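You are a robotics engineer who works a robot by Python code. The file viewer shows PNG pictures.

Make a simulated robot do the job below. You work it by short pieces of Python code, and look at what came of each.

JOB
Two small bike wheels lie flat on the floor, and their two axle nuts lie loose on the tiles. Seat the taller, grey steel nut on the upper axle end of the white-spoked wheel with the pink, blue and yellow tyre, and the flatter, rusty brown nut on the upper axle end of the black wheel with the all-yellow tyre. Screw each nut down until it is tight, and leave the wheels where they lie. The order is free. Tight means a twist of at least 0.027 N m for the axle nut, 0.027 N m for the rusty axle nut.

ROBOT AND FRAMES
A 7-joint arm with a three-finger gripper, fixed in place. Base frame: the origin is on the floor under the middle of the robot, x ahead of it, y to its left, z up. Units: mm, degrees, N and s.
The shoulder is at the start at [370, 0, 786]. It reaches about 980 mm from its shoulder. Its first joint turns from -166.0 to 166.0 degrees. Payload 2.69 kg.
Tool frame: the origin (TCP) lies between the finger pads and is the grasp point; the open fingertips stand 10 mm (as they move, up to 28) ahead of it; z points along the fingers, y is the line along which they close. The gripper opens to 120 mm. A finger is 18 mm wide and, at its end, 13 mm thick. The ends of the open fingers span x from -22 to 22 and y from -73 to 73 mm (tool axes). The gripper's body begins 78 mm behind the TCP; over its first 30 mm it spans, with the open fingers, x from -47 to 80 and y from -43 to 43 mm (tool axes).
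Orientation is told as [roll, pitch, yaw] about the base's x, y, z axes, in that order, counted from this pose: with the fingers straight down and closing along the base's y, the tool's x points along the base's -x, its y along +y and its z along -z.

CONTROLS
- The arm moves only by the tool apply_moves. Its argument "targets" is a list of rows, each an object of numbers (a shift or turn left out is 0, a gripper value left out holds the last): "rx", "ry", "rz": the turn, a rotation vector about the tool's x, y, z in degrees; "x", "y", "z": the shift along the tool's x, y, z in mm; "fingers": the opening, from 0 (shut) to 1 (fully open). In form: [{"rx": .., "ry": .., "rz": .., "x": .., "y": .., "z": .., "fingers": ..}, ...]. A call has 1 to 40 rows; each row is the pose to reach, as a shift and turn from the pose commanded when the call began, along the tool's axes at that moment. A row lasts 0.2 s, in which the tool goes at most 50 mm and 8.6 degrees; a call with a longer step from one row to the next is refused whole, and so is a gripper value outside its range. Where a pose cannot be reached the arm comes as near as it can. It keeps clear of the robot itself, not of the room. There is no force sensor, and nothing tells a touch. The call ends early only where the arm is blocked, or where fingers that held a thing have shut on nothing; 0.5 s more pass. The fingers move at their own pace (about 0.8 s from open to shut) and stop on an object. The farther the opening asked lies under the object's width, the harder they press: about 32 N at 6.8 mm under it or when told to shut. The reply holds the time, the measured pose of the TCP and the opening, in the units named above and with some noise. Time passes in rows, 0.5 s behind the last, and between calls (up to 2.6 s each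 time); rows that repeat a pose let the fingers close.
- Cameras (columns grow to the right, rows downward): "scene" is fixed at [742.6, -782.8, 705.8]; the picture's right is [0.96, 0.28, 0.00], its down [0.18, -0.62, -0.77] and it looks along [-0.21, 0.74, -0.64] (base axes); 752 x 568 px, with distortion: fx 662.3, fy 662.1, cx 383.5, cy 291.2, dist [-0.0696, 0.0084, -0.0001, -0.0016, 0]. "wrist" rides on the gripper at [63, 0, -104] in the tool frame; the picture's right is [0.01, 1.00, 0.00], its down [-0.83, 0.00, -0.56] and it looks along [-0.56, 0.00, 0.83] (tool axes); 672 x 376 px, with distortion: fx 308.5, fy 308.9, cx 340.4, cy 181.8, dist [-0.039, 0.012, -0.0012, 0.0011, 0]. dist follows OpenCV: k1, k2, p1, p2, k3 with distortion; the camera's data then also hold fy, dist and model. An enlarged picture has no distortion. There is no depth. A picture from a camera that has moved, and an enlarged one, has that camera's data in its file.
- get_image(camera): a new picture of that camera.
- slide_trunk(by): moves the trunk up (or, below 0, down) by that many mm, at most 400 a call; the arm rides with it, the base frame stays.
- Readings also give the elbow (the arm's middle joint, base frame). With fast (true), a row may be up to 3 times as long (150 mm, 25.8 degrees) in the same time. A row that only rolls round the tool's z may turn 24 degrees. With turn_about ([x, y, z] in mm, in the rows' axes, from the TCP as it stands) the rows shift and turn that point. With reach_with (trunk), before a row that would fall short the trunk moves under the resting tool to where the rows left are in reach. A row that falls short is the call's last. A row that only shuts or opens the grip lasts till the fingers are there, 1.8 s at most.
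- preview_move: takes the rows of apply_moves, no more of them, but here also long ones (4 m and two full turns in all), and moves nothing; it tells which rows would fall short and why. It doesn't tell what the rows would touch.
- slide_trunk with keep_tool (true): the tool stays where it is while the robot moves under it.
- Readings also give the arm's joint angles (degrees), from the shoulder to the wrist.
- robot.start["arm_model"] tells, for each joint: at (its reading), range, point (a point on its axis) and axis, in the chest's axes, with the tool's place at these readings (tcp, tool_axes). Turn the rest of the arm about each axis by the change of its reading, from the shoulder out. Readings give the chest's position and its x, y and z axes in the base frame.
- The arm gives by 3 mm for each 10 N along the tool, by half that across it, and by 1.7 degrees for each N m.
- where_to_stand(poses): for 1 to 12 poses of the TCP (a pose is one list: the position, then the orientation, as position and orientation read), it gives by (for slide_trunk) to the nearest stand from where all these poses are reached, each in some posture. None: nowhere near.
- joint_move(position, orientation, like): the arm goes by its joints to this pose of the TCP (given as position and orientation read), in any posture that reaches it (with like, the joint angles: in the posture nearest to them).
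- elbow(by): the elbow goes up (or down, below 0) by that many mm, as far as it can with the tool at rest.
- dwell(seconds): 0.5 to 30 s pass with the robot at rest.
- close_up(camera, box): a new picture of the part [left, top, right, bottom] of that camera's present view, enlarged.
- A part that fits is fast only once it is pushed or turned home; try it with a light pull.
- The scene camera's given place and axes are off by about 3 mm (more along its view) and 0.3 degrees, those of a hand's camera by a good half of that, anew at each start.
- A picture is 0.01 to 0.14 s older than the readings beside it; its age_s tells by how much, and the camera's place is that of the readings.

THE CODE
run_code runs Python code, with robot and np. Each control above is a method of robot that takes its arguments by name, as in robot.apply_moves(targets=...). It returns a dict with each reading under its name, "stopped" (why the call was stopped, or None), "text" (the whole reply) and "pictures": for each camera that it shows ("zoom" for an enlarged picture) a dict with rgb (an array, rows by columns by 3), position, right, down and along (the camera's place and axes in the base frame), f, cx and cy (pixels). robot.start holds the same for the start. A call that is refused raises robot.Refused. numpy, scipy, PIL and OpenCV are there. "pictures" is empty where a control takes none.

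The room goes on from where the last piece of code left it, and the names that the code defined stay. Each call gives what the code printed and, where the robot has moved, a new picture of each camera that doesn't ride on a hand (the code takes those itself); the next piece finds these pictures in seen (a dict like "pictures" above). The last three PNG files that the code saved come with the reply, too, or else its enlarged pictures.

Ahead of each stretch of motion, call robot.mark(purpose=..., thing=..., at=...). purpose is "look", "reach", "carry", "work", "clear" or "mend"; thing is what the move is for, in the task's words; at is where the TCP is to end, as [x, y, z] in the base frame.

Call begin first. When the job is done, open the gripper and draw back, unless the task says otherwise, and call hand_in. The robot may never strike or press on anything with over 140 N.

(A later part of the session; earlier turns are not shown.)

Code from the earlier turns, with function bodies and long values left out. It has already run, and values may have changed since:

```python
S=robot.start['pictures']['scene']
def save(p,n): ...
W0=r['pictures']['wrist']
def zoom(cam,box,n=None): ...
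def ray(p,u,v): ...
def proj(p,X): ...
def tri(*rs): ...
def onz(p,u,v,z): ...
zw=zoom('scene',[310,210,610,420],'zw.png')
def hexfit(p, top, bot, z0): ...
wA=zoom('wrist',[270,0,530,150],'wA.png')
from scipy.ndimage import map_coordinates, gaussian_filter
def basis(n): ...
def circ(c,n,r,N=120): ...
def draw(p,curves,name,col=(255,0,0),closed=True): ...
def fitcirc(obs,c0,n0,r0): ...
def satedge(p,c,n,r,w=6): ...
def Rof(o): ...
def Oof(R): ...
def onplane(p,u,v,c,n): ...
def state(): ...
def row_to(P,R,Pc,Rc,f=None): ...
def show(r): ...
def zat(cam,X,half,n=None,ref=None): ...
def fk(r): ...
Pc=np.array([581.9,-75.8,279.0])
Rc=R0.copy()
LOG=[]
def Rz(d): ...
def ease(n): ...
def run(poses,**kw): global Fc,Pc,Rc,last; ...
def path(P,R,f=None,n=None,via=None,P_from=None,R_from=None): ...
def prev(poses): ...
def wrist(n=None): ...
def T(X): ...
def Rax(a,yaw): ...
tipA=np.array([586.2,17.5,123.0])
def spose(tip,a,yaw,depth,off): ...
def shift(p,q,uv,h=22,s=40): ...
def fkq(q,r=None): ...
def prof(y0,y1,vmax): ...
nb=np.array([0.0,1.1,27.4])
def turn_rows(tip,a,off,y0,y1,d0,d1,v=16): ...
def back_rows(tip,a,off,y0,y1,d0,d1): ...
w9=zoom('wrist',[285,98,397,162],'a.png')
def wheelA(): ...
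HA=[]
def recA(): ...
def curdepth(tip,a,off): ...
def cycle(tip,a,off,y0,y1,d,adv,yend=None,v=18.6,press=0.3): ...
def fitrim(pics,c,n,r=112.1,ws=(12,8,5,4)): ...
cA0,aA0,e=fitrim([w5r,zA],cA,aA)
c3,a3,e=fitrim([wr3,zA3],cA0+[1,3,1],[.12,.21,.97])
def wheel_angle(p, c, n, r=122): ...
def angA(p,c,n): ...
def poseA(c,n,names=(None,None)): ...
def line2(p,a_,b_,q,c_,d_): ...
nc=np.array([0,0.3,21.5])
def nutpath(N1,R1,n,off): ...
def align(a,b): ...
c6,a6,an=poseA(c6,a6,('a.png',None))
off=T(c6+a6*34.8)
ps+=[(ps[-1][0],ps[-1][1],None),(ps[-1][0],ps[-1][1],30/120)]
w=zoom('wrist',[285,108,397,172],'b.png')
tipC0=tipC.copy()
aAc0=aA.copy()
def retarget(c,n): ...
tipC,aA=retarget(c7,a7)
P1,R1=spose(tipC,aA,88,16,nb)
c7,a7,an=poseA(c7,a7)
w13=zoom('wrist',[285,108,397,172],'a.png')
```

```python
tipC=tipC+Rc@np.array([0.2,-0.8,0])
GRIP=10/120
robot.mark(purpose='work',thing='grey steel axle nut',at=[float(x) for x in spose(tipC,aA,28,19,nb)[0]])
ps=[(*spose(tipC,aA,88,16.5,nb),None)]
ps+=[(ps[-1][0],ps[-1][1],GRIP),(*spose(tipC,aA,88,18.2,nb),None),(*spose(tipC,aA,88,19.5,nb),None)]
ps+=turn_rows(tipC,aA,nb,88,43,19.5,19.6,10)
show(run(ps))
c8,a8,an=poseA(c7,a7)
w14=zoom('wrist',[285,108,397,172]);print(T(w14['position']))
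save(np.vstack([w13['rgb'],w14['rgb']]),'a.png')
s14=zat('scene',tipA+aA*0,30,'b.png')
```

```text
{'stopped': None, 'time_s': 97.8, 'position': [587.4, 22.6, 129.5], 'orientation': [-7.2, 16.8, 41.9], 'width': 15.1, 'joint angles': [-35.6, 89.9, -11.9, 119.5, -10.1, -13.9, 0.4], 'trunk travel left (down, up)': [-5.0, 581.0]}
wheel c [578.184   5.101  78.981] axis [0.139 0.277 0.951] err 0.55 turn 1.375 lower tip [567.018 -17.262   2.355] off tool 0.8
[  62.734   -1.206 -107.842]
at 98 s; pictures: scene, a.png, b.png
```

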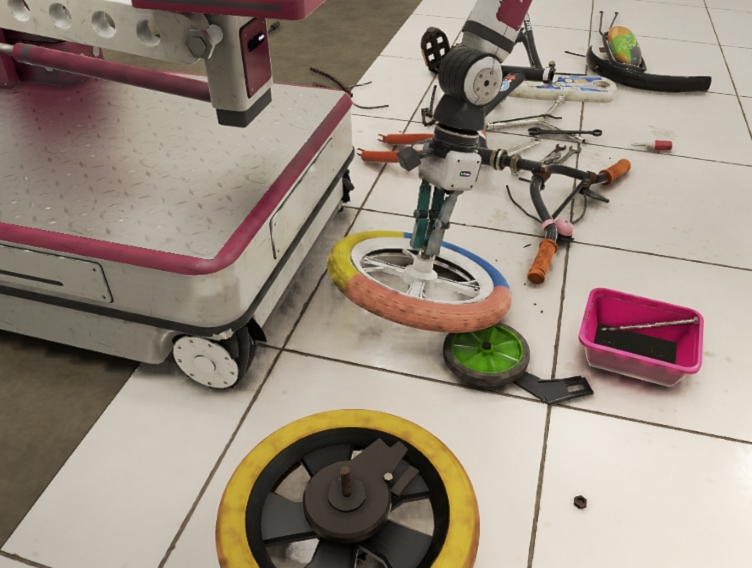

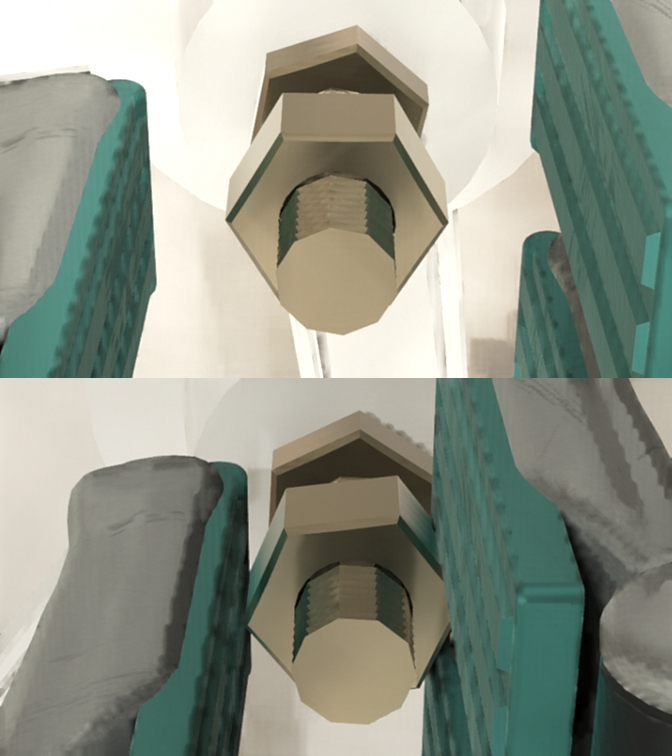

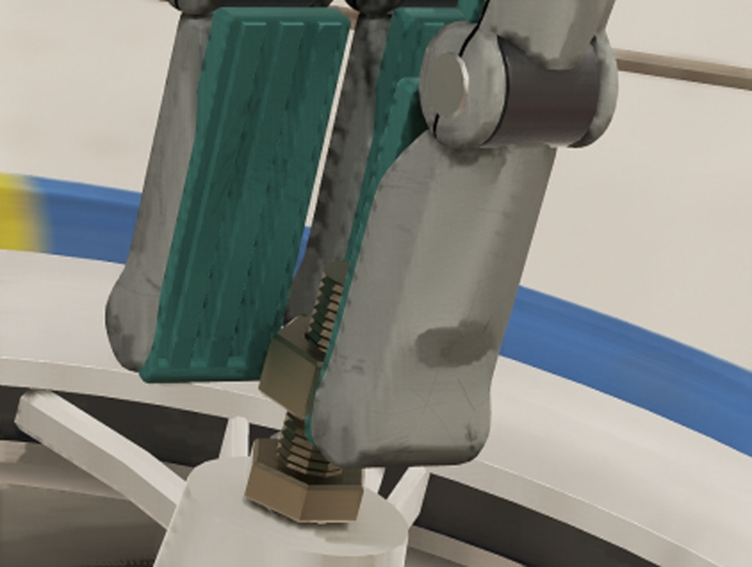

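```python
robot.mark(purpose='work',thing='grey steel axle nut',at=[float(x) for x in spose(tipC,aA,3,23.3,nb)[0]])
ps=[(*spose(tipC,aA,43,21,nb),0.0),(*spose(tipC,aA,43,22.4,nb),None),(*spose(tipC,aA,43,23.4,nb),None)]
ps+=turn_rows(tipC,aA,nb,43,3,23.5,23.6,8)
show(run(ps))
c8,a8,an=poseA(c7,a7,('c.png',None))
w15=zoom('wrist',[285,108,397,172]);print(T(w15['position']))
save(np.vstack([w14['rgb'],w15['rgb']]),'a.png')
s15=zat('scene',tipA+aA*0,30,'b.png')
```

```text
{'stopped': None, 'time_s': 100.1, 'position': [586.1, 21.0, 129.9], 'orientation': [-16.3, 8.3, 2.2], 'width': 15.1, 'joint angles': [-31.0, 89.4, -8.4, 119.5, 9.2, -14.2, 17.8], 'trunk travel left (down, up)': [-5.0, 581.0]}
wheel c [576.988   7.016  77.192] axis [0.157 0.267 0.951] err 0.32 turn 0.75 lower tip [564.355 -14.495   0.55 ] off tool 2.0
[  64.613    0.472 -109.122]
at 100 s; pictures: scene, c.png, a.png, b.png
```

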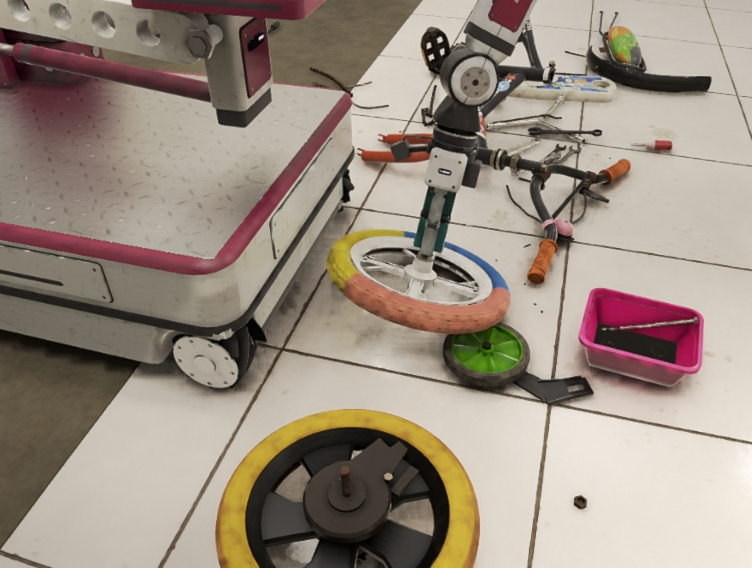

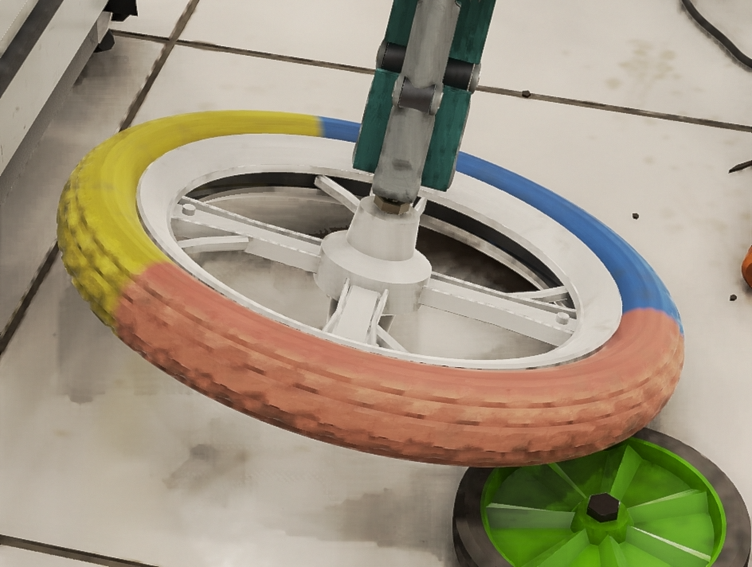

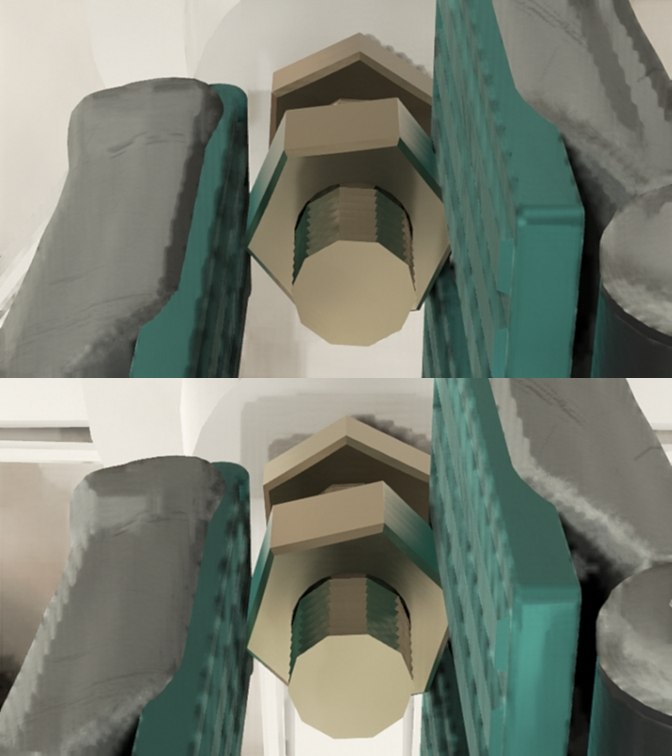

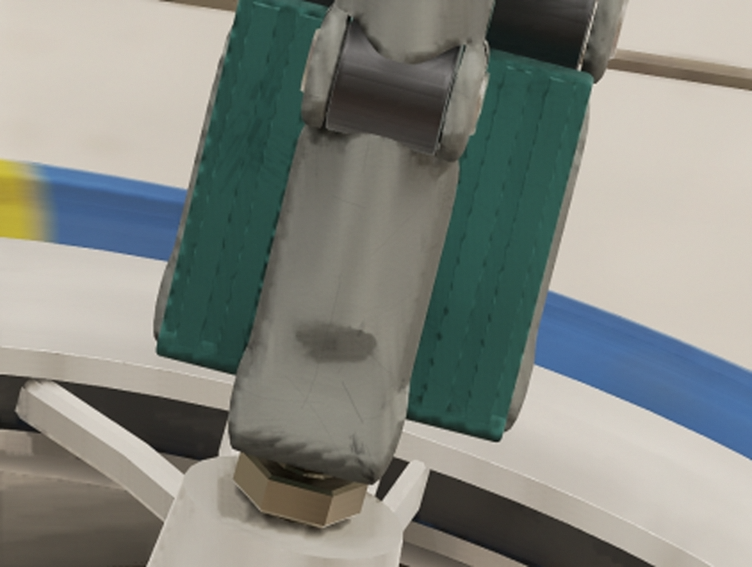

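```python
robot.mark(purpose='work',thing='grey steel axle nut',at=[float(x) for x in spose(tipC,aA,-42,25,nb)[0]])
zg0=zoom('scene',[430,300,600,420])
ps=[(*spose(tipC,aA,2,24.8,nb),None)]+turn_rows(tipC,aA,nb,2,-42,25,25,8)
show(run(ps))
c9,a9,an=poseA(c8,a8,('c.png',None))
w16=zoom('wrist',[285,108,397,172]);print(T(w16['position']))
save(np.vstack([w15['rgb'],w16['rgb']]),'a.png')
s16=zat('scene',tipA+aA*0,30,'b.png')
```

```text
{'stopped': None, 'time_s': 102.3, 'position': [586.0, 20.6, 126.0], 'orientation': [-17.5, -5.5, -41.0], 'width': 15.1, 'joint angles': [-25.2, 89.4, -4.1, 118.9, 29.1, -16.4, 39.4], 'trunk travel left (down, up)': [-5.0, 581.0]}
wheel c [576.628   6.271  77.909] axis [0.176 0.256 0.951] err 0.63 turn 0.0 lower tip [562.446 -14.344   1.292] off tool 3.3
[  62.471   -0.137 -108.278]
at 102 s; pictures: scene, c.png, a.png, b.png
```

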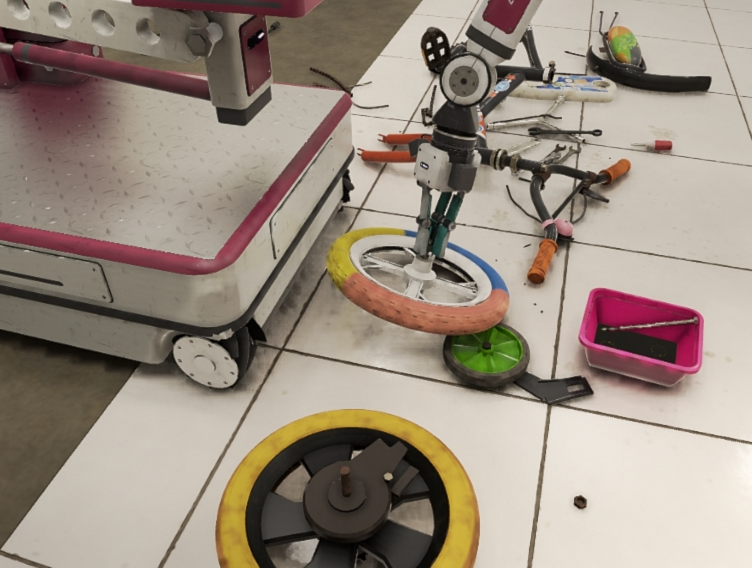

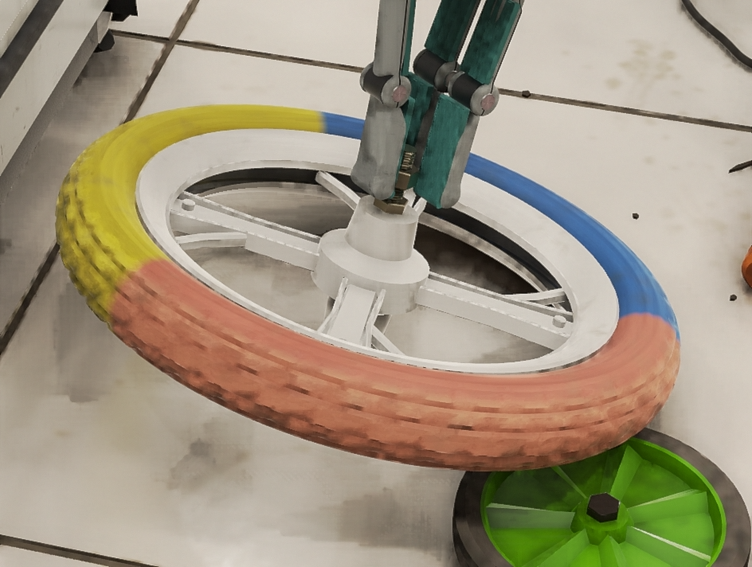

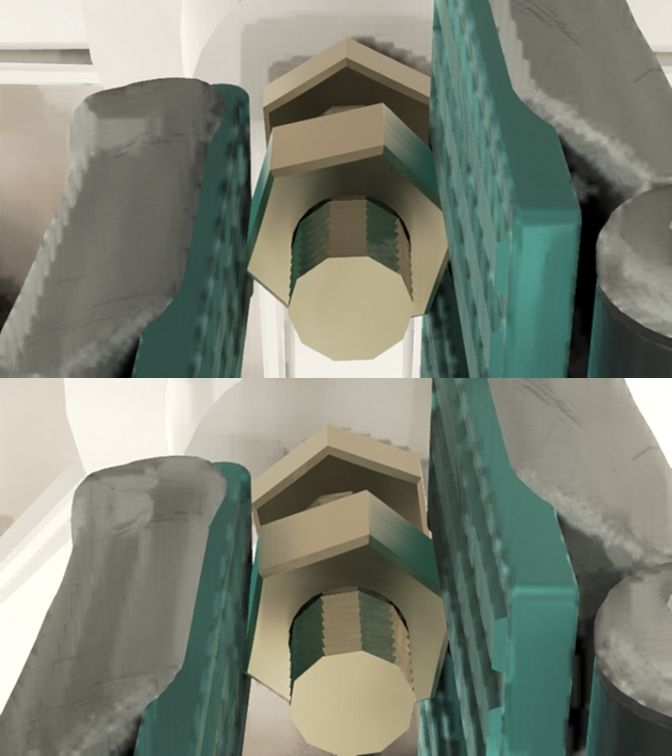

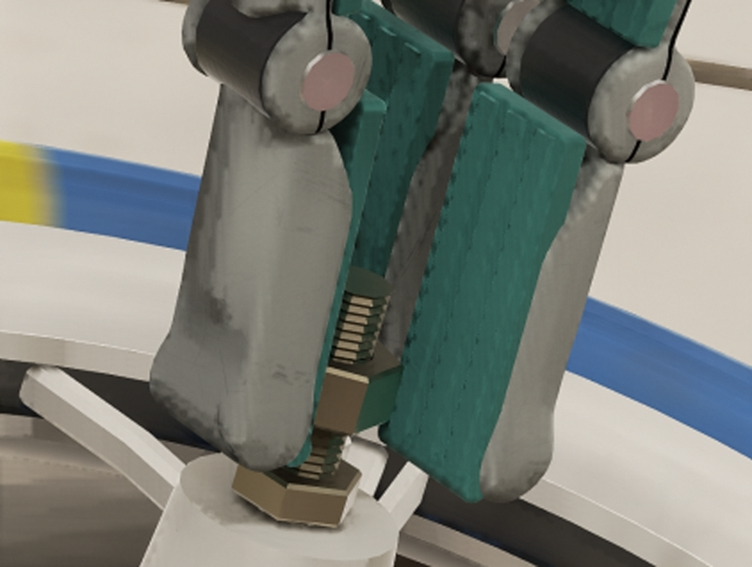

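```python
for P_,R_,r_ in LOG[-8:]: print(r_['time_s'],r_['chest position'],r_['chest axes'][2],r_['width'],R_.T@(np.array(r_['position'])-P_),R_.T@(fk(r_)-P_))
Sn=robot.get_image(camera='scene')['pictures']['scene']
print('base',shift(S,Sn,(210,265),20,10),'green',shift(S,Sn,(488,362),14,8),'tub',shift(S,Sn,(690,350),20,8))
zg1=zoom('scene',[430,290,580,400],'a.png')
W=wrist('w.png')
wg1=zat('wrist',[697,-70,25],90,'b.png')
print(tri(ray(S,487,345),ray(W0,327,120)))
```

```text
82.6 [369.0, 0.2, 704.9] [0.0016, 0.0002, 1.0] 14.8 [ 0.53  -0.948 -1.771] [ 0.259 -0.828 -2.192]
86.4 [369.0, 0.2, 704.9] [0.0015, 0.0001, 1.0] 14.8 [ 0.11   0.013 -1.274] [-0.421  0.229 -2.54 ]
89.7 [368.9, 0.6, 704.9] [0.0015, 0.0006, 1.0] 14.8 [ 0.479  0.781 -0.942] [ 0.094  0.304 -1.842]
91.9 [368.8, 0.5, 705.0] [0.0013, 0.0006, 1.0] 29.9 [-0.087  0.888 -1.513] [-0.423 -0.12  -2.119]
95.1 [368.8, 0.5, 705.0] [0.0013, 0.0007, 1.0] 29.9 [ 0.511  1.031 -1.468] [ 1.513  0.394 -2.264]
97.8 [368.8, 0.5, 705.1] [0.0012, 0.0006, 1.0] 15.1 [ 0.009  0.658 -2.457] [ 0.915 -1.202 -3.776]
100.1 [368.7, 0.5, 705.1] [0.0011, 0.0006, 1.0] 15.1 [ 1.117 -0.797 -6.222] [ 1.038 -1.102 -5.887]
102.3 [368.2, 1.6, 708.7] [0.0011, 0.0005, 1.0] 15.1 [-0.365 -0.229 -3.788] [ 0.78  -1.075 -6.802]
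base [-0.042 -0.153  0.988] green [-2.133  0.16   0.87 ] tub [0.138 0.02  0.993]
(array([696.157, -93.154,  36.207]), [2.45, 2.45])
at 102 s; pictures: a.png, w.png, b.png
```

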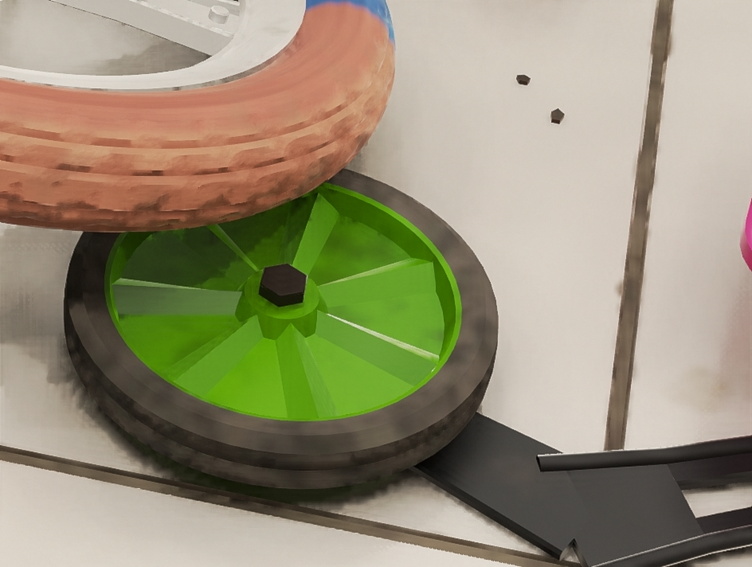

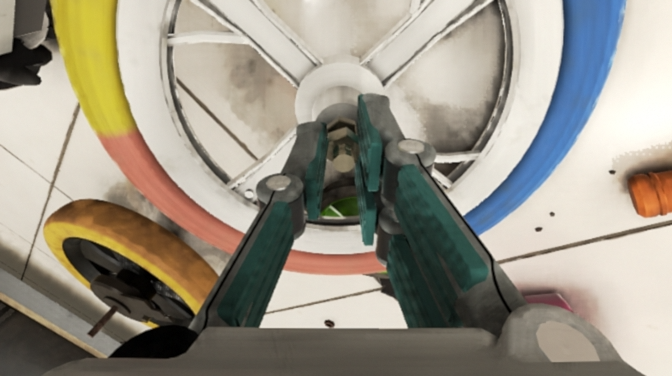

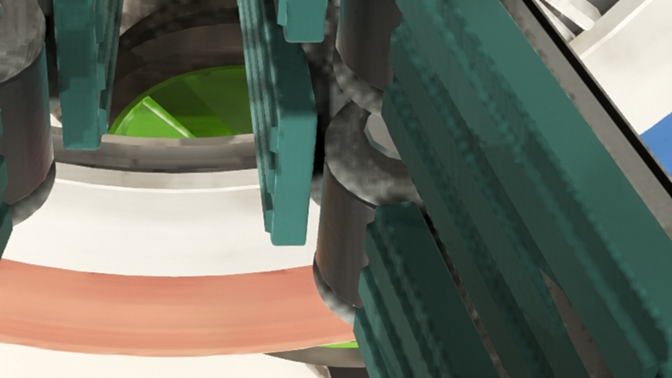

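```python
gc,gn,gr,sd=fitcirc([(zw,[(351,362),(365,402),(400,422),(445,426),(500,409),(528,372),(515,332),(480,312)]),(wA,[(80,300),(92,340),(125,370),(200,372),(226,358),(86,272),(200,230),(232,255)])],[696,-93,30],[0,0,1],50);print(gc,gn,gr,sd)
print('outer',[np.linalg.norm(onplane(zw,u,v,gc-gn*8,gn)-(gc-gn*8)) for u,v in[(332,370),(548,385)]])
for nm,c_,a_,g in[('start',cA0,aA0,gc),('s6',c3,a3,gc+[-3,-1,0]),('set',c7,a7,gc+[-3,-1,0]),('t2',c8,a8,gc+[-3,-1,0]),('now',c9,a9,gc+[-3,-1,0])]:
    A=circ(c_-a_*17,a_,128,720);B=circ(g-gn*5,gn,gr+5,720)
    D=np.linalg.norm(A[:,None]-B[None],axis=2);print(nm,'gap green',D.min()-19-5,'floor',A[:,2].min()-19)
def hexang(w,pts,zrel,axis):
    # heading (mod 60) of a hexagon from picked corner pixels, on a plane across the axle
    c=np.array(w['position'])-axis*zrel; X=np.array([onplane(w,u,v,c,axis) for u,v in pts]);u_,v_,_=basis(axis)
    D=np.diff(X,axis=0);an=np.arctan2(D@v_,D@u_);return np.degrees(np.angle(np.exp(6j*an).sum()))/6
for nm,w,ax,n_,h_ in[('w13',w13,a7,[(226,220),(281,135),(395,136),(448,222)],[(267,73),(358,44),(428,103)]),
  ('w14',w14,np.array([.139,.277,.951]),[(247,246),(285,148),(398,138)],[(272,95),(359,51)]),
  ('w15',w15,a8,[(247,270),(272,169),(385,145)],[(263,107),(348,58)]),
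  ('w16',w16,a9,[(248,294),(262,193),(371,157)],[(254,126),(328,67),(419,98)])]:
    print(nm,(hexang(w,n_,122,ax)-hexang(w,h_,137,ax)+30)%60-30)
```

```text
[697.506 -88.036  27.28 ] [-0.143 -0.029  0.989] 50.11536183223762 0.9524314426021171
outer [np.float64(63.158369483591564), np.float64(62.748679973586356)]
start gap green 2.9722362474601915 floor 1.930309996637881
s6 gap green 2.8986926407817784 floor 8.687345739111962
set gap green 5.479830577635717 floor 2.1508510104038336
t2 gap green 1.2385727853790662 floor 2.4102377600966847
now gap green -0.789625185227905 floor 3.0102787673476996
w13 -19.141503659939314
w14 -20.648748999155103
w15 -17.004783916424316
w16 -19.13489470372241
at 102 s; pictures: none, as the robot has not moved
```

```python
zg2=zoom('scene',[430,300,600,420]); zw2=zoom('scene',[310,210,610,420])
for uv in[(252,200),(130,200),(370,180),(260,330),(600,390),(480,360)]: print(uv,shift(zg0,zg2,uv,25,15))
for uv in[(440,357),(380,365),(670,465)]: print('vs start',uv,shift(zw,zw2,uv,20,15))
save(np.vstack([zg0['rgb'][:450],zg2['rgb'][:450]]),'a.png');save(np.vstack([zw['rgb'][200:],zw2['rgb'][200:]]),'b.png')
```

```text
(252, 200) [0.001 0.025 0.994]
(130, 200) [-0.078  0.013  0.99 ]
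(370, 180) [ 0.003 -0.007  0.998]
(260, 330) [-0.024 -0.     0.998]
(600, 390) [0.019 0.015 1.   ]
(480, 360) [ 0.006 -0.003  1.   ]
vs start (440, 357) [-0.364  1.086  0.892]
vs start (380, 365) [-0.013 -3.272  0.832]
vs start (670, 465) [-1.211 -0.152  0.983]
at 102 s; pictures: a.png, b.png
```

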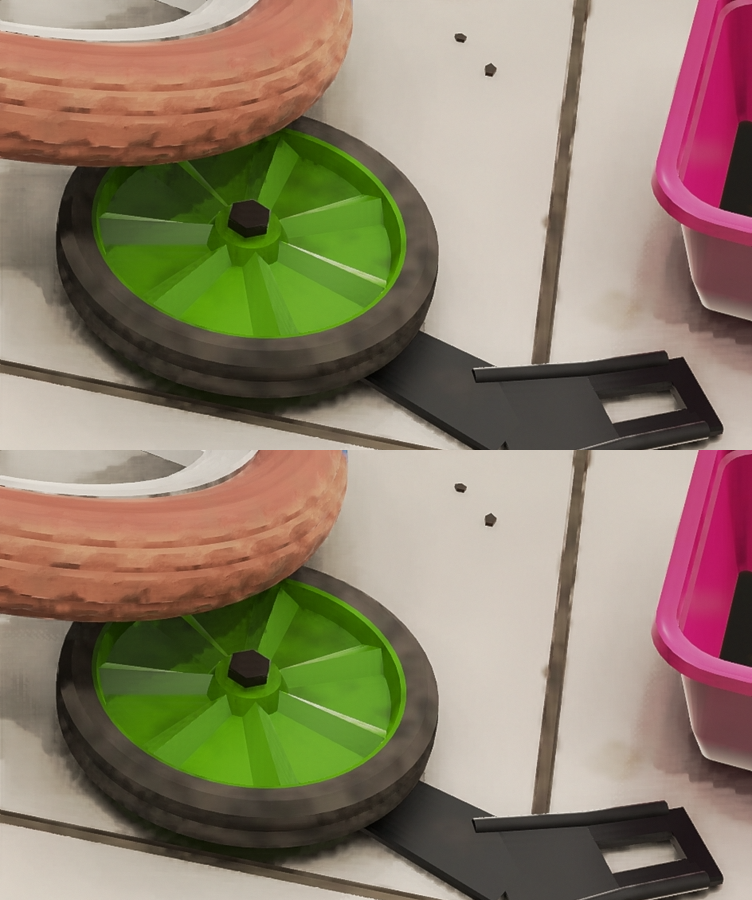

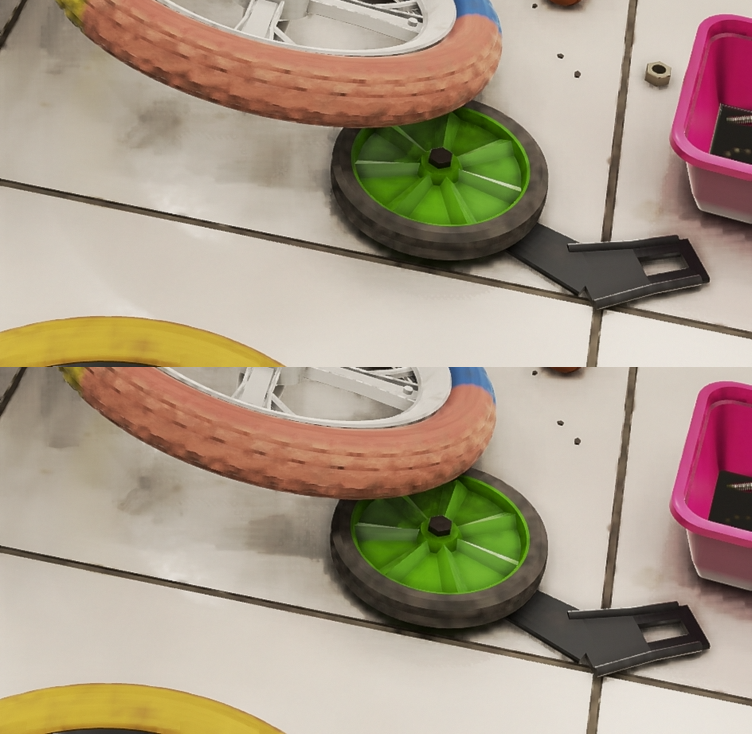

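```python
def edge(w,x0,x1,y0,y1):
    im=w['rgb'][y0:y1,x0:x1].astype(float);s=((im[...,1]-im[...,0])/(im.sum(2)+30)).mean(0)
    g=np.abs(np.gradient(gaussian_filter(s,1)));i=g.argmax();j=np.arange(max(i-3,0),min(i+4,len(g)))
    return x0+(g[j]*j).sum()/g[j].sum()
for nm,w in [('h%d'%i,h[1]) for i,h in enumerate(HA)]+[('w14',w14),('w15',w15),('w16',w16)]:
    l=edge(w,238,258,98,112);r_=edge(w,425,446,4,24);r2=edge(w,570,600,225,260)
    print(nm,round(l,1),round(r_,1),round(r2,1),'gap mm',round((r_-l)/13,2))
```

```text
h0 245.8 436.1 583.5 gap mm 14.64
h1 245.9 436.1 583.5 gap mm 14.63
h2 245.8 436.1 583.5 gap mm 14.64
h3 245.2 436.2 583.7 gap mm 14.69
h4 244.2 438.1 585.9 gap mm 14.92
h5 246.6 435.7 582.6 gap mm 14.55
w14 245.9 435.8 584.4 gap mm 14.6
w15 248.1 433.2 580.6 gap mm 14.24
w16 249.6 431.8 577.0 gap mm 14.02
at 102 s; pictures: none, as the robot has not moved
```

```python
robot.mark(purpose='work',thing='grey steel axle nut',at=[float(x) for x in spose(tipC,aA,28,16,nb)[0]])
show(run([(*spose(tipC,aA,-42,22.3,nb),None),(*spose(tipC,aA,-42,22.3,nb),28/120)]))
c10,a10,an=poseA(c9,a9,('c.png',None))
w17=zoom('wrist',[285,108,397,172],'a.png');print(T(w17['position']))
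```

```text
{'stopped': None, 'time_s': 103.0, 'position': [585.5, 21.4, 124.8], 'orientation': [-17.7, -5.5, -41.1], 'width': 27.5, 'joint angles': [-25.4, 89.6, -4.1, 118.6, 29.2, -16.3, 39.4], 'trunk travel left (down, up)': [-5.0, 581.0]}
wheel c [576.678   5.698  78.331] axis [0.177 0.255 0.951] err 0.8 turn -0.25 lower tip [562.402 -14.867   1.718] off tool 3.4
[  62.539    0.727 -104.696]
at 103 s; pictures: scene, c.png, a.png
```

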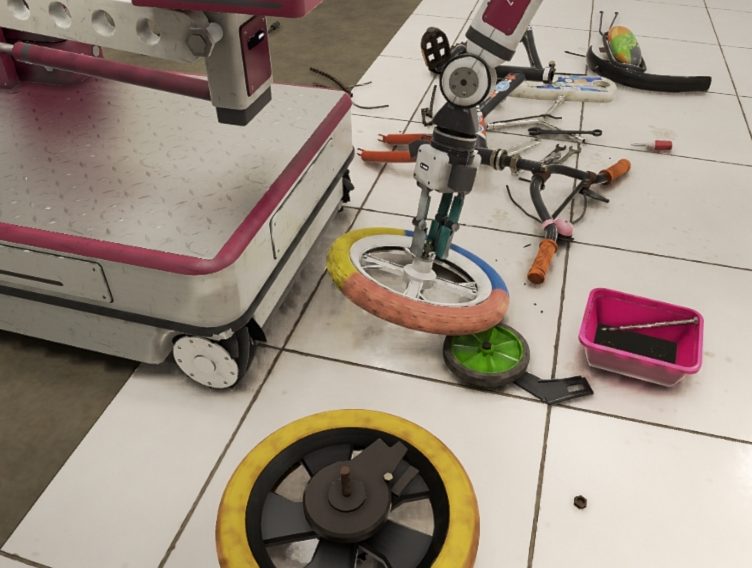

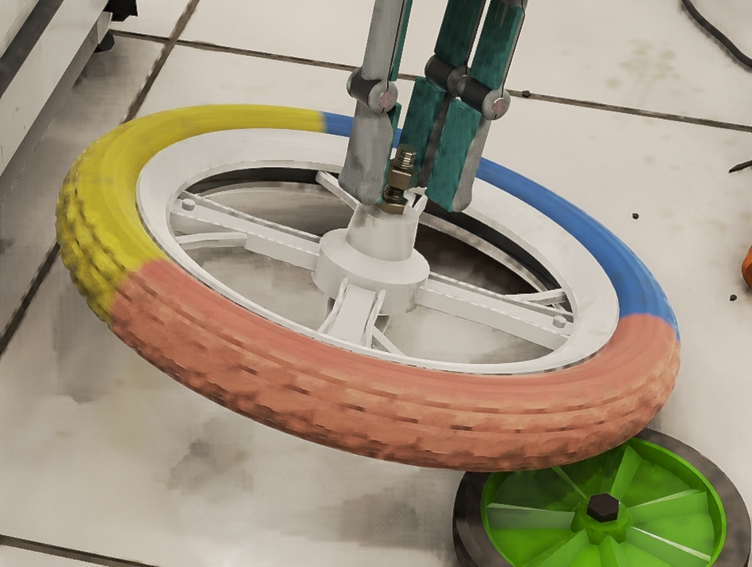

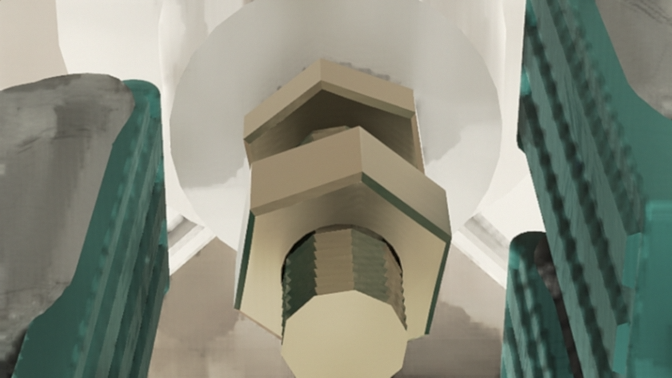

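```python
def refine(w,p0,p1,rng=3.0):
    im=gaussian_filter(w['rgb'].astype(float),(0.8,0.8,0));p0=np.array(p0,float);p1=np.array(p1,float)
    t=(p1-p0)/np.linalg.norm(p1-p0);n=np.array([-t[1],t[0]]);s=np.linspace(.08,.92,50)[:,None];best=None
    g=im.sum(2)
    for a_ in np.arange(-rng,rng+.01,.25):
        for b_ in np.arange(-rng,rng+.01,.25):
            L=(p0+n*a_)*(1-s)+(p1+n*b_)*s
            v=np.abs(map_coordinates(g,(L+n)[:,::-1].T,order=1)-map_coordinates(g,(L-n)[:,::-1].T,order=1));v=np.sqrt(v).mean()
            if best is None or v>best[0]: best=(v,p0+n*a_,p1+n*b_)
    return best[1],best[2]
def ldir(w,seg,axis):
    a_,b_=refine(w,*seg);nl=np.cross(ray(w,*a_)[1],ray(w,*b_)[1]);d=np.cross(nl,axis);u_,v_,_=basis(axis)
    return np.degrees(np.arctan2(d@v_,d@u_))%60
def m60(x): return np.degrees(np.angle(np.exp(6j*np.radians(x)).sum()))/6%60
def relang(w,ns,hs,axis):
    n_=[ldir(w,s,axis) for s in ns];h_=[ldir(w,s,axis) for s in hs]
    print(np.round(n_,1),np.round(h_,1),'nut ahead of axle by',round((m60(h_)-m60(n_))%60,1))
relang(w9,[((304,102),(410,102)),((304,304),(410,304))],[((291,60),(374,32)),((374,32),(441,87))],aA0)
relang(HA[2][1],[((297,99),(408,97)),((297,138),(409,135))],[((296,52),(388,38)),((297,77),(387,64))],aA0)
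relang(HA[3][1],[((258,138),(362,95)),((258,172),(364,133)),((364,133),(440,187))],[((252,98),(319,39)),((319,39),(412,66))],aA0)
relang(w13,[((282,93),(394,94)),((281,135),(395,136))],[((267,54),(357,25)),((357,25),(427,84))],a7)
relang(w14,[((287,109),(398,98)),((285,148),(398,138))],[((273,74),(359,32)),((359,32),(430,78))],np.array([.139,.277,.951]))
relang(w15,[((273,129),(383,103)),((272,169),(385,145))],[((264,88),(347,37)),((347,37),(430,77))],a8)
relang(w16,[((263,153),(369,112)),((262,193),(371,157))],[((253,108),(327,46)),((327,46),(419,76))],a9)
relang(w17,[((253,164),(359,126)),((252,209),(361,171)),((361,171),(448,233))],[((245,117),(321,58)),((321,58),(413,90))],a10)
cm=np.array([576.7,6.4,77.6]);am=a10.copy()
tipC,aA=retarget(cm,am);print(tipC,aA)
print('tip by wrist',onplane(w17,344,349,Pc+Rc[:,2]*4.6,Rc[:,2])-Rc@(T(w17['position'])-[62.8,-.3,-105.3])-Rc@np.array([-.3,.3,0]))
```

```text
[10.6 10.6] [29.9 29.7] nut ahead of axle by 19.2
[11.4 11.3] [18.  17.9] nut ahead of axle by 6.6
[33.7 32.4 32.5] [51.4 51.5] nut ahead of axle by 18.6
[56.8 56.4] [15.4 15.6] nut ahead of axle by 18.9
[19.3 19. ] [38.2 38. ] nut ahead of axle by 18.9
[46.3 46.4] [5.3 5.4] nut ahead of axle by 19.0
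[9.5 7. ] [27.7 27.1] nut ahead of axle by 19.1
[7.3 7.3 6.9] [25.9 25.6] nut ahead of axle by 18.6
[585.063  18.777 119.55 ] [0.177 0.251 0.952]
tip by wrist [587.723  17.4   121.379]
at 103 s; pictures: none, as the robot has not moved
```

```python
tipC=np.array([586.8,18.6,119.7]); nbf=np.array([0,0.6,27.4])
P1,R1=spose(tipC,aA,20,16.3,nbf)
robot.mark(purpose='work',thing='grey steel axle nut',at=[float(x) for x in P1])
show(run(nutpath(P1+R1@nc,R1,10,nc)))
c10,a10,an=poseA(c10,a10)
w18=zoom('wrist',[285,108,397,172],'a.png');print(T(w18['position']))
s18=zat('scene',tipA+aA*0,30,'b.png')
```

```text
{'stopped': None, 'time_s': 105.5, 'position': [588.8, 22.0, 132.3], 'orientation': [-10.5, 14.5, 18.7], 'width': 27.5, 'joint angles': [-28.6, 88.6, -8.8, 118.4, -2.7, -11.2, 9.7], 'trunk travel left (down, up)': [-5.0, 581.0]}
wheel c [576.618   5.28   78.639] axis [0.177 0.255 0.951] err 0.48 turn -0.375 lower tip [562.387 -15.288   2.018] off tool 0.3
[  62.386   -0.507 -104.998]
at 105 s; pictures: scene, a.png, b.png
```

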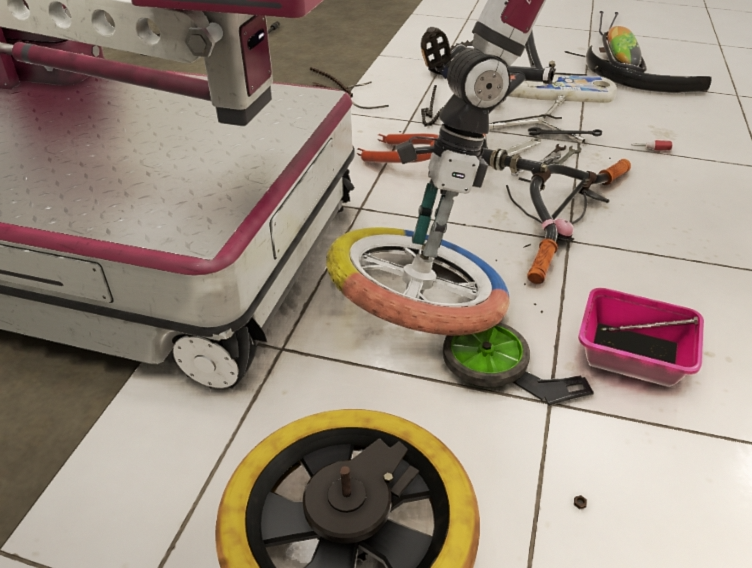

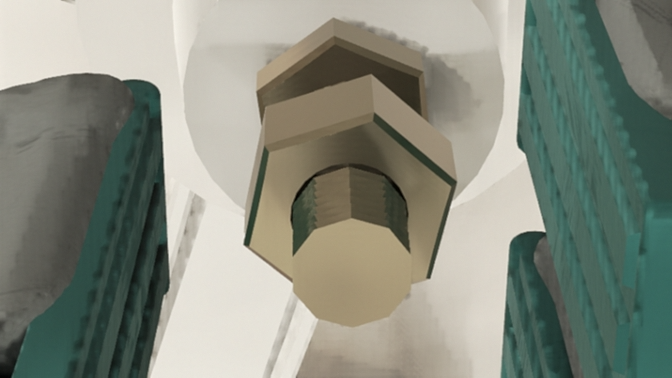

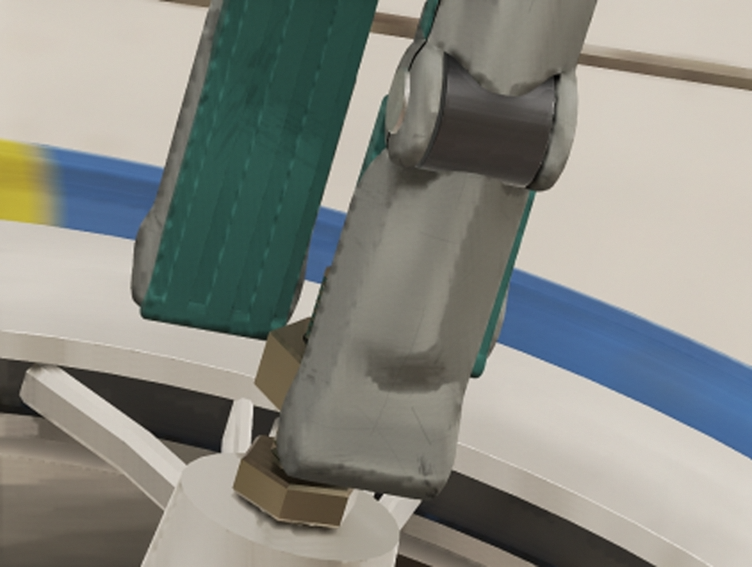

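```python
tipC=tipC+Rc@np.array([0.5,0,0])
robot.mark(purpose='work',thing='grey steel axle nut',at=[float(x) for x in spose(tipC,aA,-25,22,nbf)[0]])
ps=[(*spose(tipC,aA,20,17,nbf),None)]
ps+=[(ps[-1][0],ps[-1][1],0.0),(*spose(tipC,aA,20,19.5,nbf),None),(*spose(tipC,aA,20,22,nbf),None)]
ps+=turn_rows(tipC,aA,nbf,20,-25,22.3,23,12)
show(run(ps))
c11,a11,an=poseA(c10,a10,('c.png',None))
w19=zoom('wrist',[285,108,397,172]);print(T(w19['position']))
save(np.vstack([w18['rgb'],w19['rgb']]),'a.png')
s19=zat('scene',tipA+aA*0,30,'b.png')
zg3=zoom('scene',[430,300,600,420])
for uv in[(252,200),(130,200),(370,180),(260,330),(600,390),(480,360)]: print(uv,shift(zg2,zg3,uv,25,15))
```

```text
{'stopped': None, 'time_s': 108.0, 'position': [587.0, 19.5, 129.2], 'orientation': [-17.9, 3.5, -25.3], 'width': 15.2, 'joint angles': [-24.1, 88.6, -5.4, 118.0, 19.2, -11.6, 29.6], 'trunk travel left (down, up)': [-5.0, 581.0]}
wheel c [575.644   5.808  77.846] axis [0.187 0.249 0.95 ] err 0.61 turn 0.0 lower tip [560.605 -14.244   1.243] off tool 0.6
[  64.024   -0.501 -110.002]
(252, 200) [ 0.54  -1.176  0.949]
(130, 200) [-1.736  0.311  0.954]
(370, 180) [-2.101 -0.003  0.952]
(260, 330) [ 4.246 -3.852  0.991]
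(600, 390) [ 0.111 -0.062  0.99 ]
(480, 360) [-0.242  0.021  0.996]
at 108 s; pictures: scene, c.png, a.png, b.png
```

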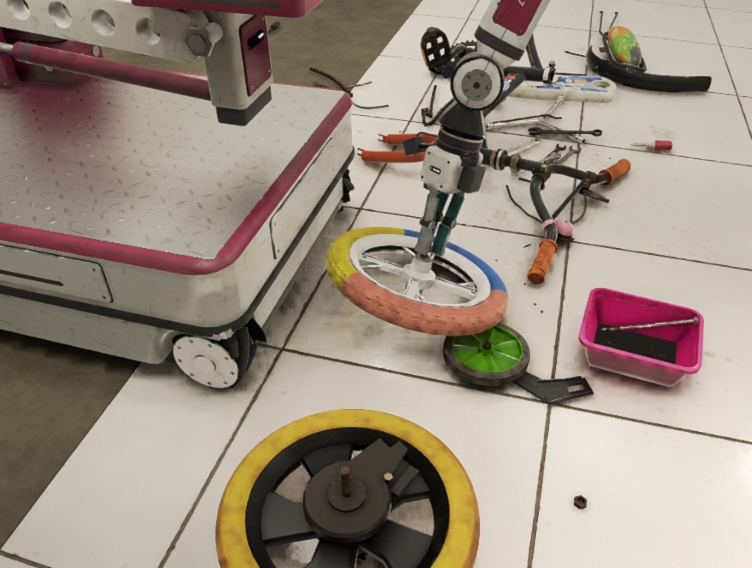

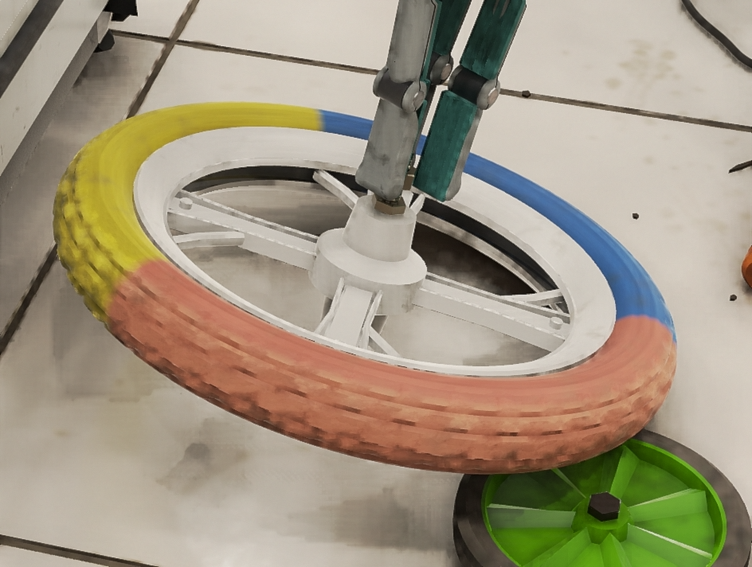

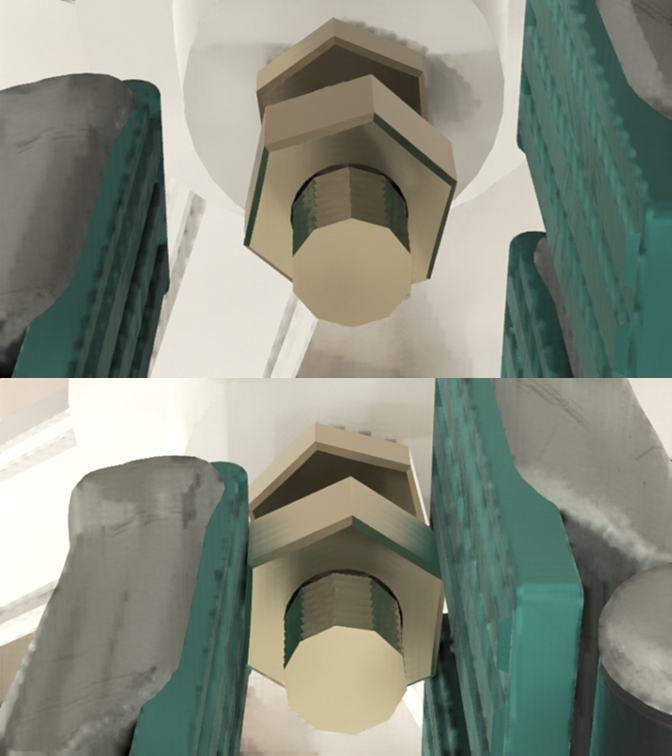

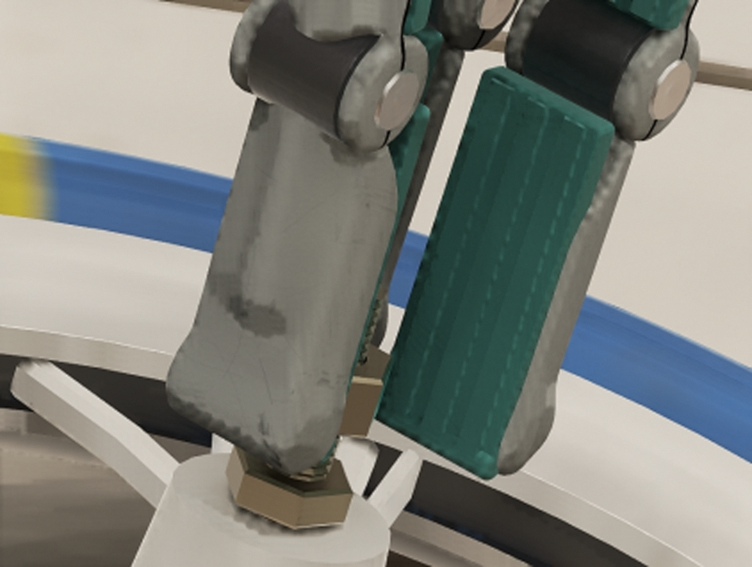

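```python
show(run(turn_rows(tipC,aA,nbf,-25,-47,23.4,24,8)))
c12,a12,an=poseA(c11,a11,('c.png',None))
w20=zoom('wrist',[285,108,397,172]);print(T(w20['position']))
save(np.vstack([w19['rgb'],w20['rgb']]),'a.png')
s20=zat('scene',tipA+aA*0,30,'b.png')
zg4=zoom('scene',[430,300,600,420])
for uv in[(252,200),(130,200),(370,180),(260,330),(600,390),(480,360)]: print(uv,shift(zg2,zg4,uv,25,15))
```

```text
{'stopped': None, 'time_s': 109.3, 'position': [584.8, 20.8, 128.7], 'orientation': [-17.7, -3.6, -46.3], 'width': 15.2, 'joint angles': [-21.6, 88.5, -3.3, 118.2, 29.9, -13.4, 39.5], 'trunk travel left (down, up)': [-5.0, 581.0]}
wheel c [574.864   4.367  79.106] axis [0.186 0.25  0.95 ] err 0.61 turn -0.375 lower tip [559.903 -15.743   2.503] off tool 0.5
[  64.025   -1.517 -111.415]
(252, 200) [ 0.461 -0.945  0.939]
(130, 200) [-0.828  1.898  0.965]
(370, 180) [-3.628 -1.124  0.934]
(260, 330) [ 6.093 -3.07   0.989]
(600, 390) [ 0.123 -0.04   0.987]
(480, 360) [-0.55   0.078  0.993]
at 109 s; pictures: scene, c.png, a.png, b.png
```

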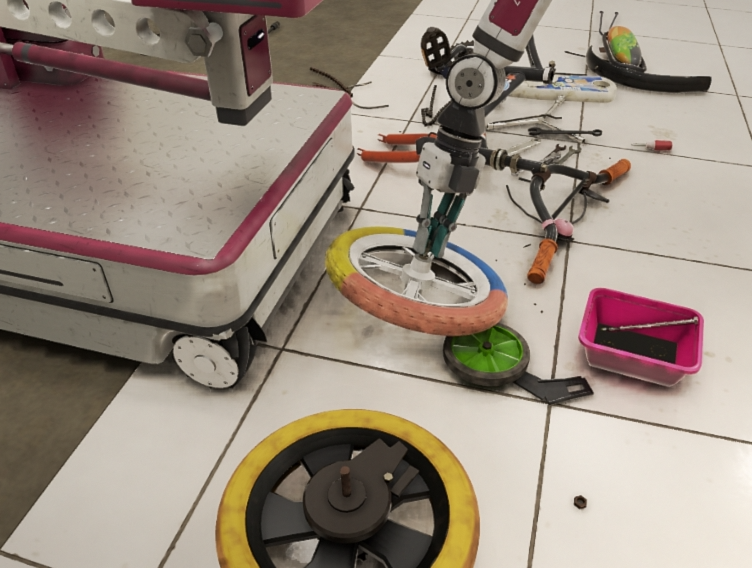

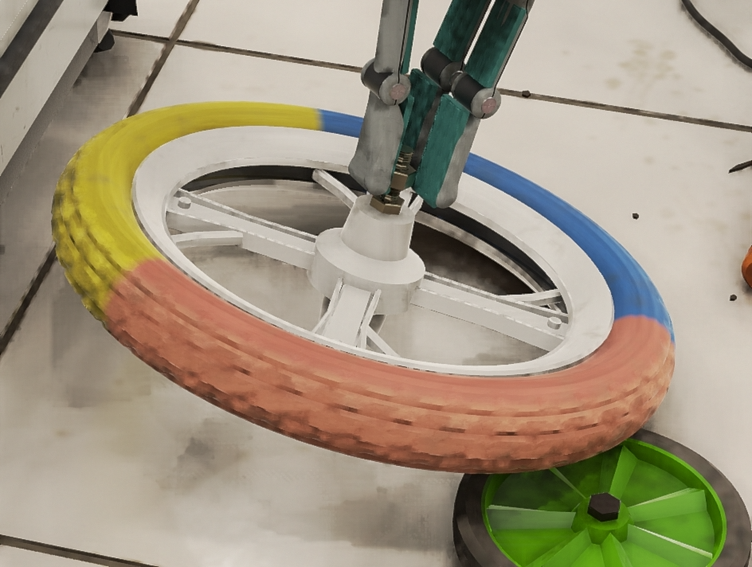

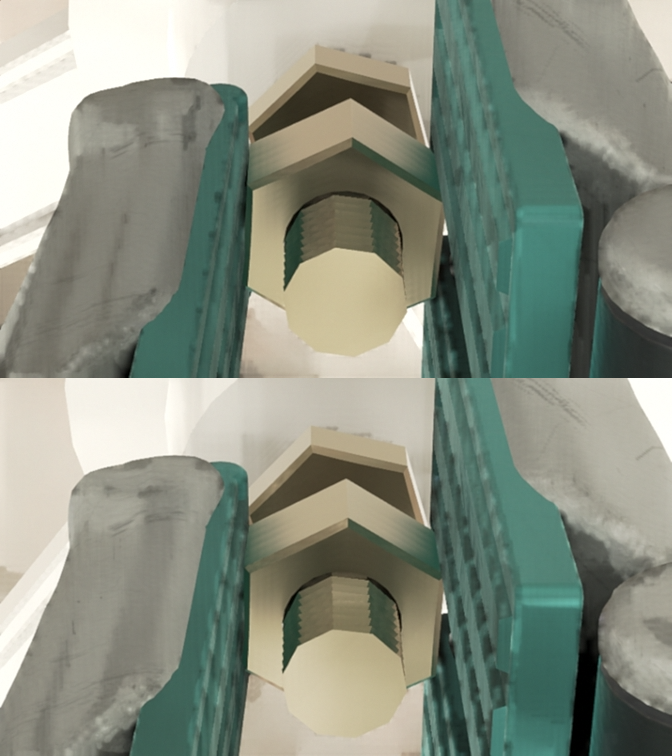

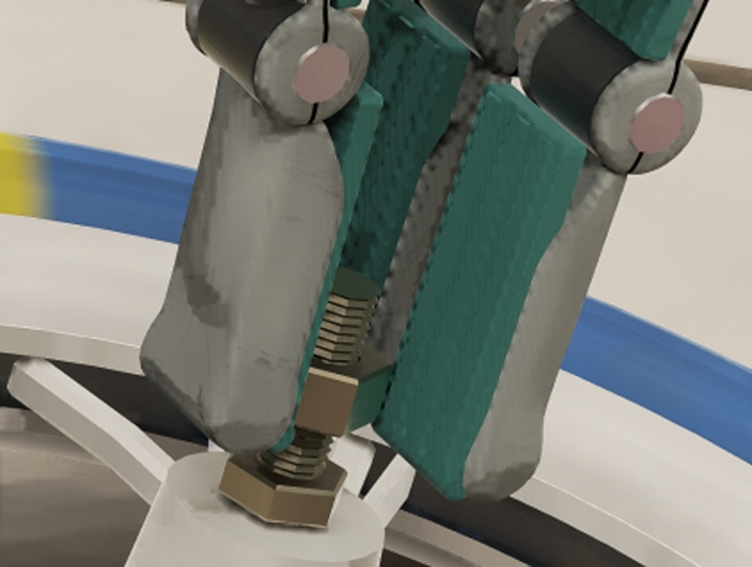

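```python
show(run(turn_rows(tipC,aA,nbf,-47,-69,24.4,25,8)))
c13,a13,an=poseA(c12,a12,('c.png',None))
w21=zoom('wrist',[285,108,397,172]);print(T(w21['position']))
save(np.vstack([w20['rgb'],w21['rgb']]),'a.png')
s21=zat('scene',tipA+aA*0,30,'b.png')
zg5=zoom('scene',[430,300,600,420])
for uv in[(252,200),(130,200),(370,180),(260,330),(600,390),(480,360)]: print(uv,shift(zg2,zg5,uv,25,15))
for s_ in(s19,s20,s21): print('hub',shift(s18,s_,(160,520),28,18),shift(s18,s_,(45,385),22,18))
```

```text
{'stopped': None, 'time_s': 110.5, 'position': [585.3, 20.1, 127.8], 'orientation': [-15.2, -10.0, -67.3], 'width': 15.2, 'joint angles': [-19.1, 88.2, -1.5, 118.5, 37.7, -15.0, 51.9], 'trunk travel left (down, up)': [-5.0, 581.0]}
wheel c [574.31    5.539  78.027] axis [0.189 0.246 0.951] err 0.78 turn -0.25 lower tip [559.065 -14.28    1.403] off tool 0.8
[  64.918   -0.946 -109.897]
(252, 200) [ 0.76  -1.28   0.925]
(130, 200) [-1.663  2.013  0.951]
(370, 180) [-4.369 -0.882  0.909]
(260, 330) [ 7.498 -4.937  0.987]
(600, 390) [ 0.874 -0.058  0.99 ]
(480, 360) [ 0.441 -0.348  0.987]
hub [-7.955 -2.684  0.981] [-8.825 -5.267  0.972]
hub [-13.28   -5.685   0.977] [-12.372  -6.854   0.988]
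hub [-16.235  -7.069   0.976] [-15.964  -9.923   0.959]
at 111 s; pictures: scene, c.png, a.png, b.png
```

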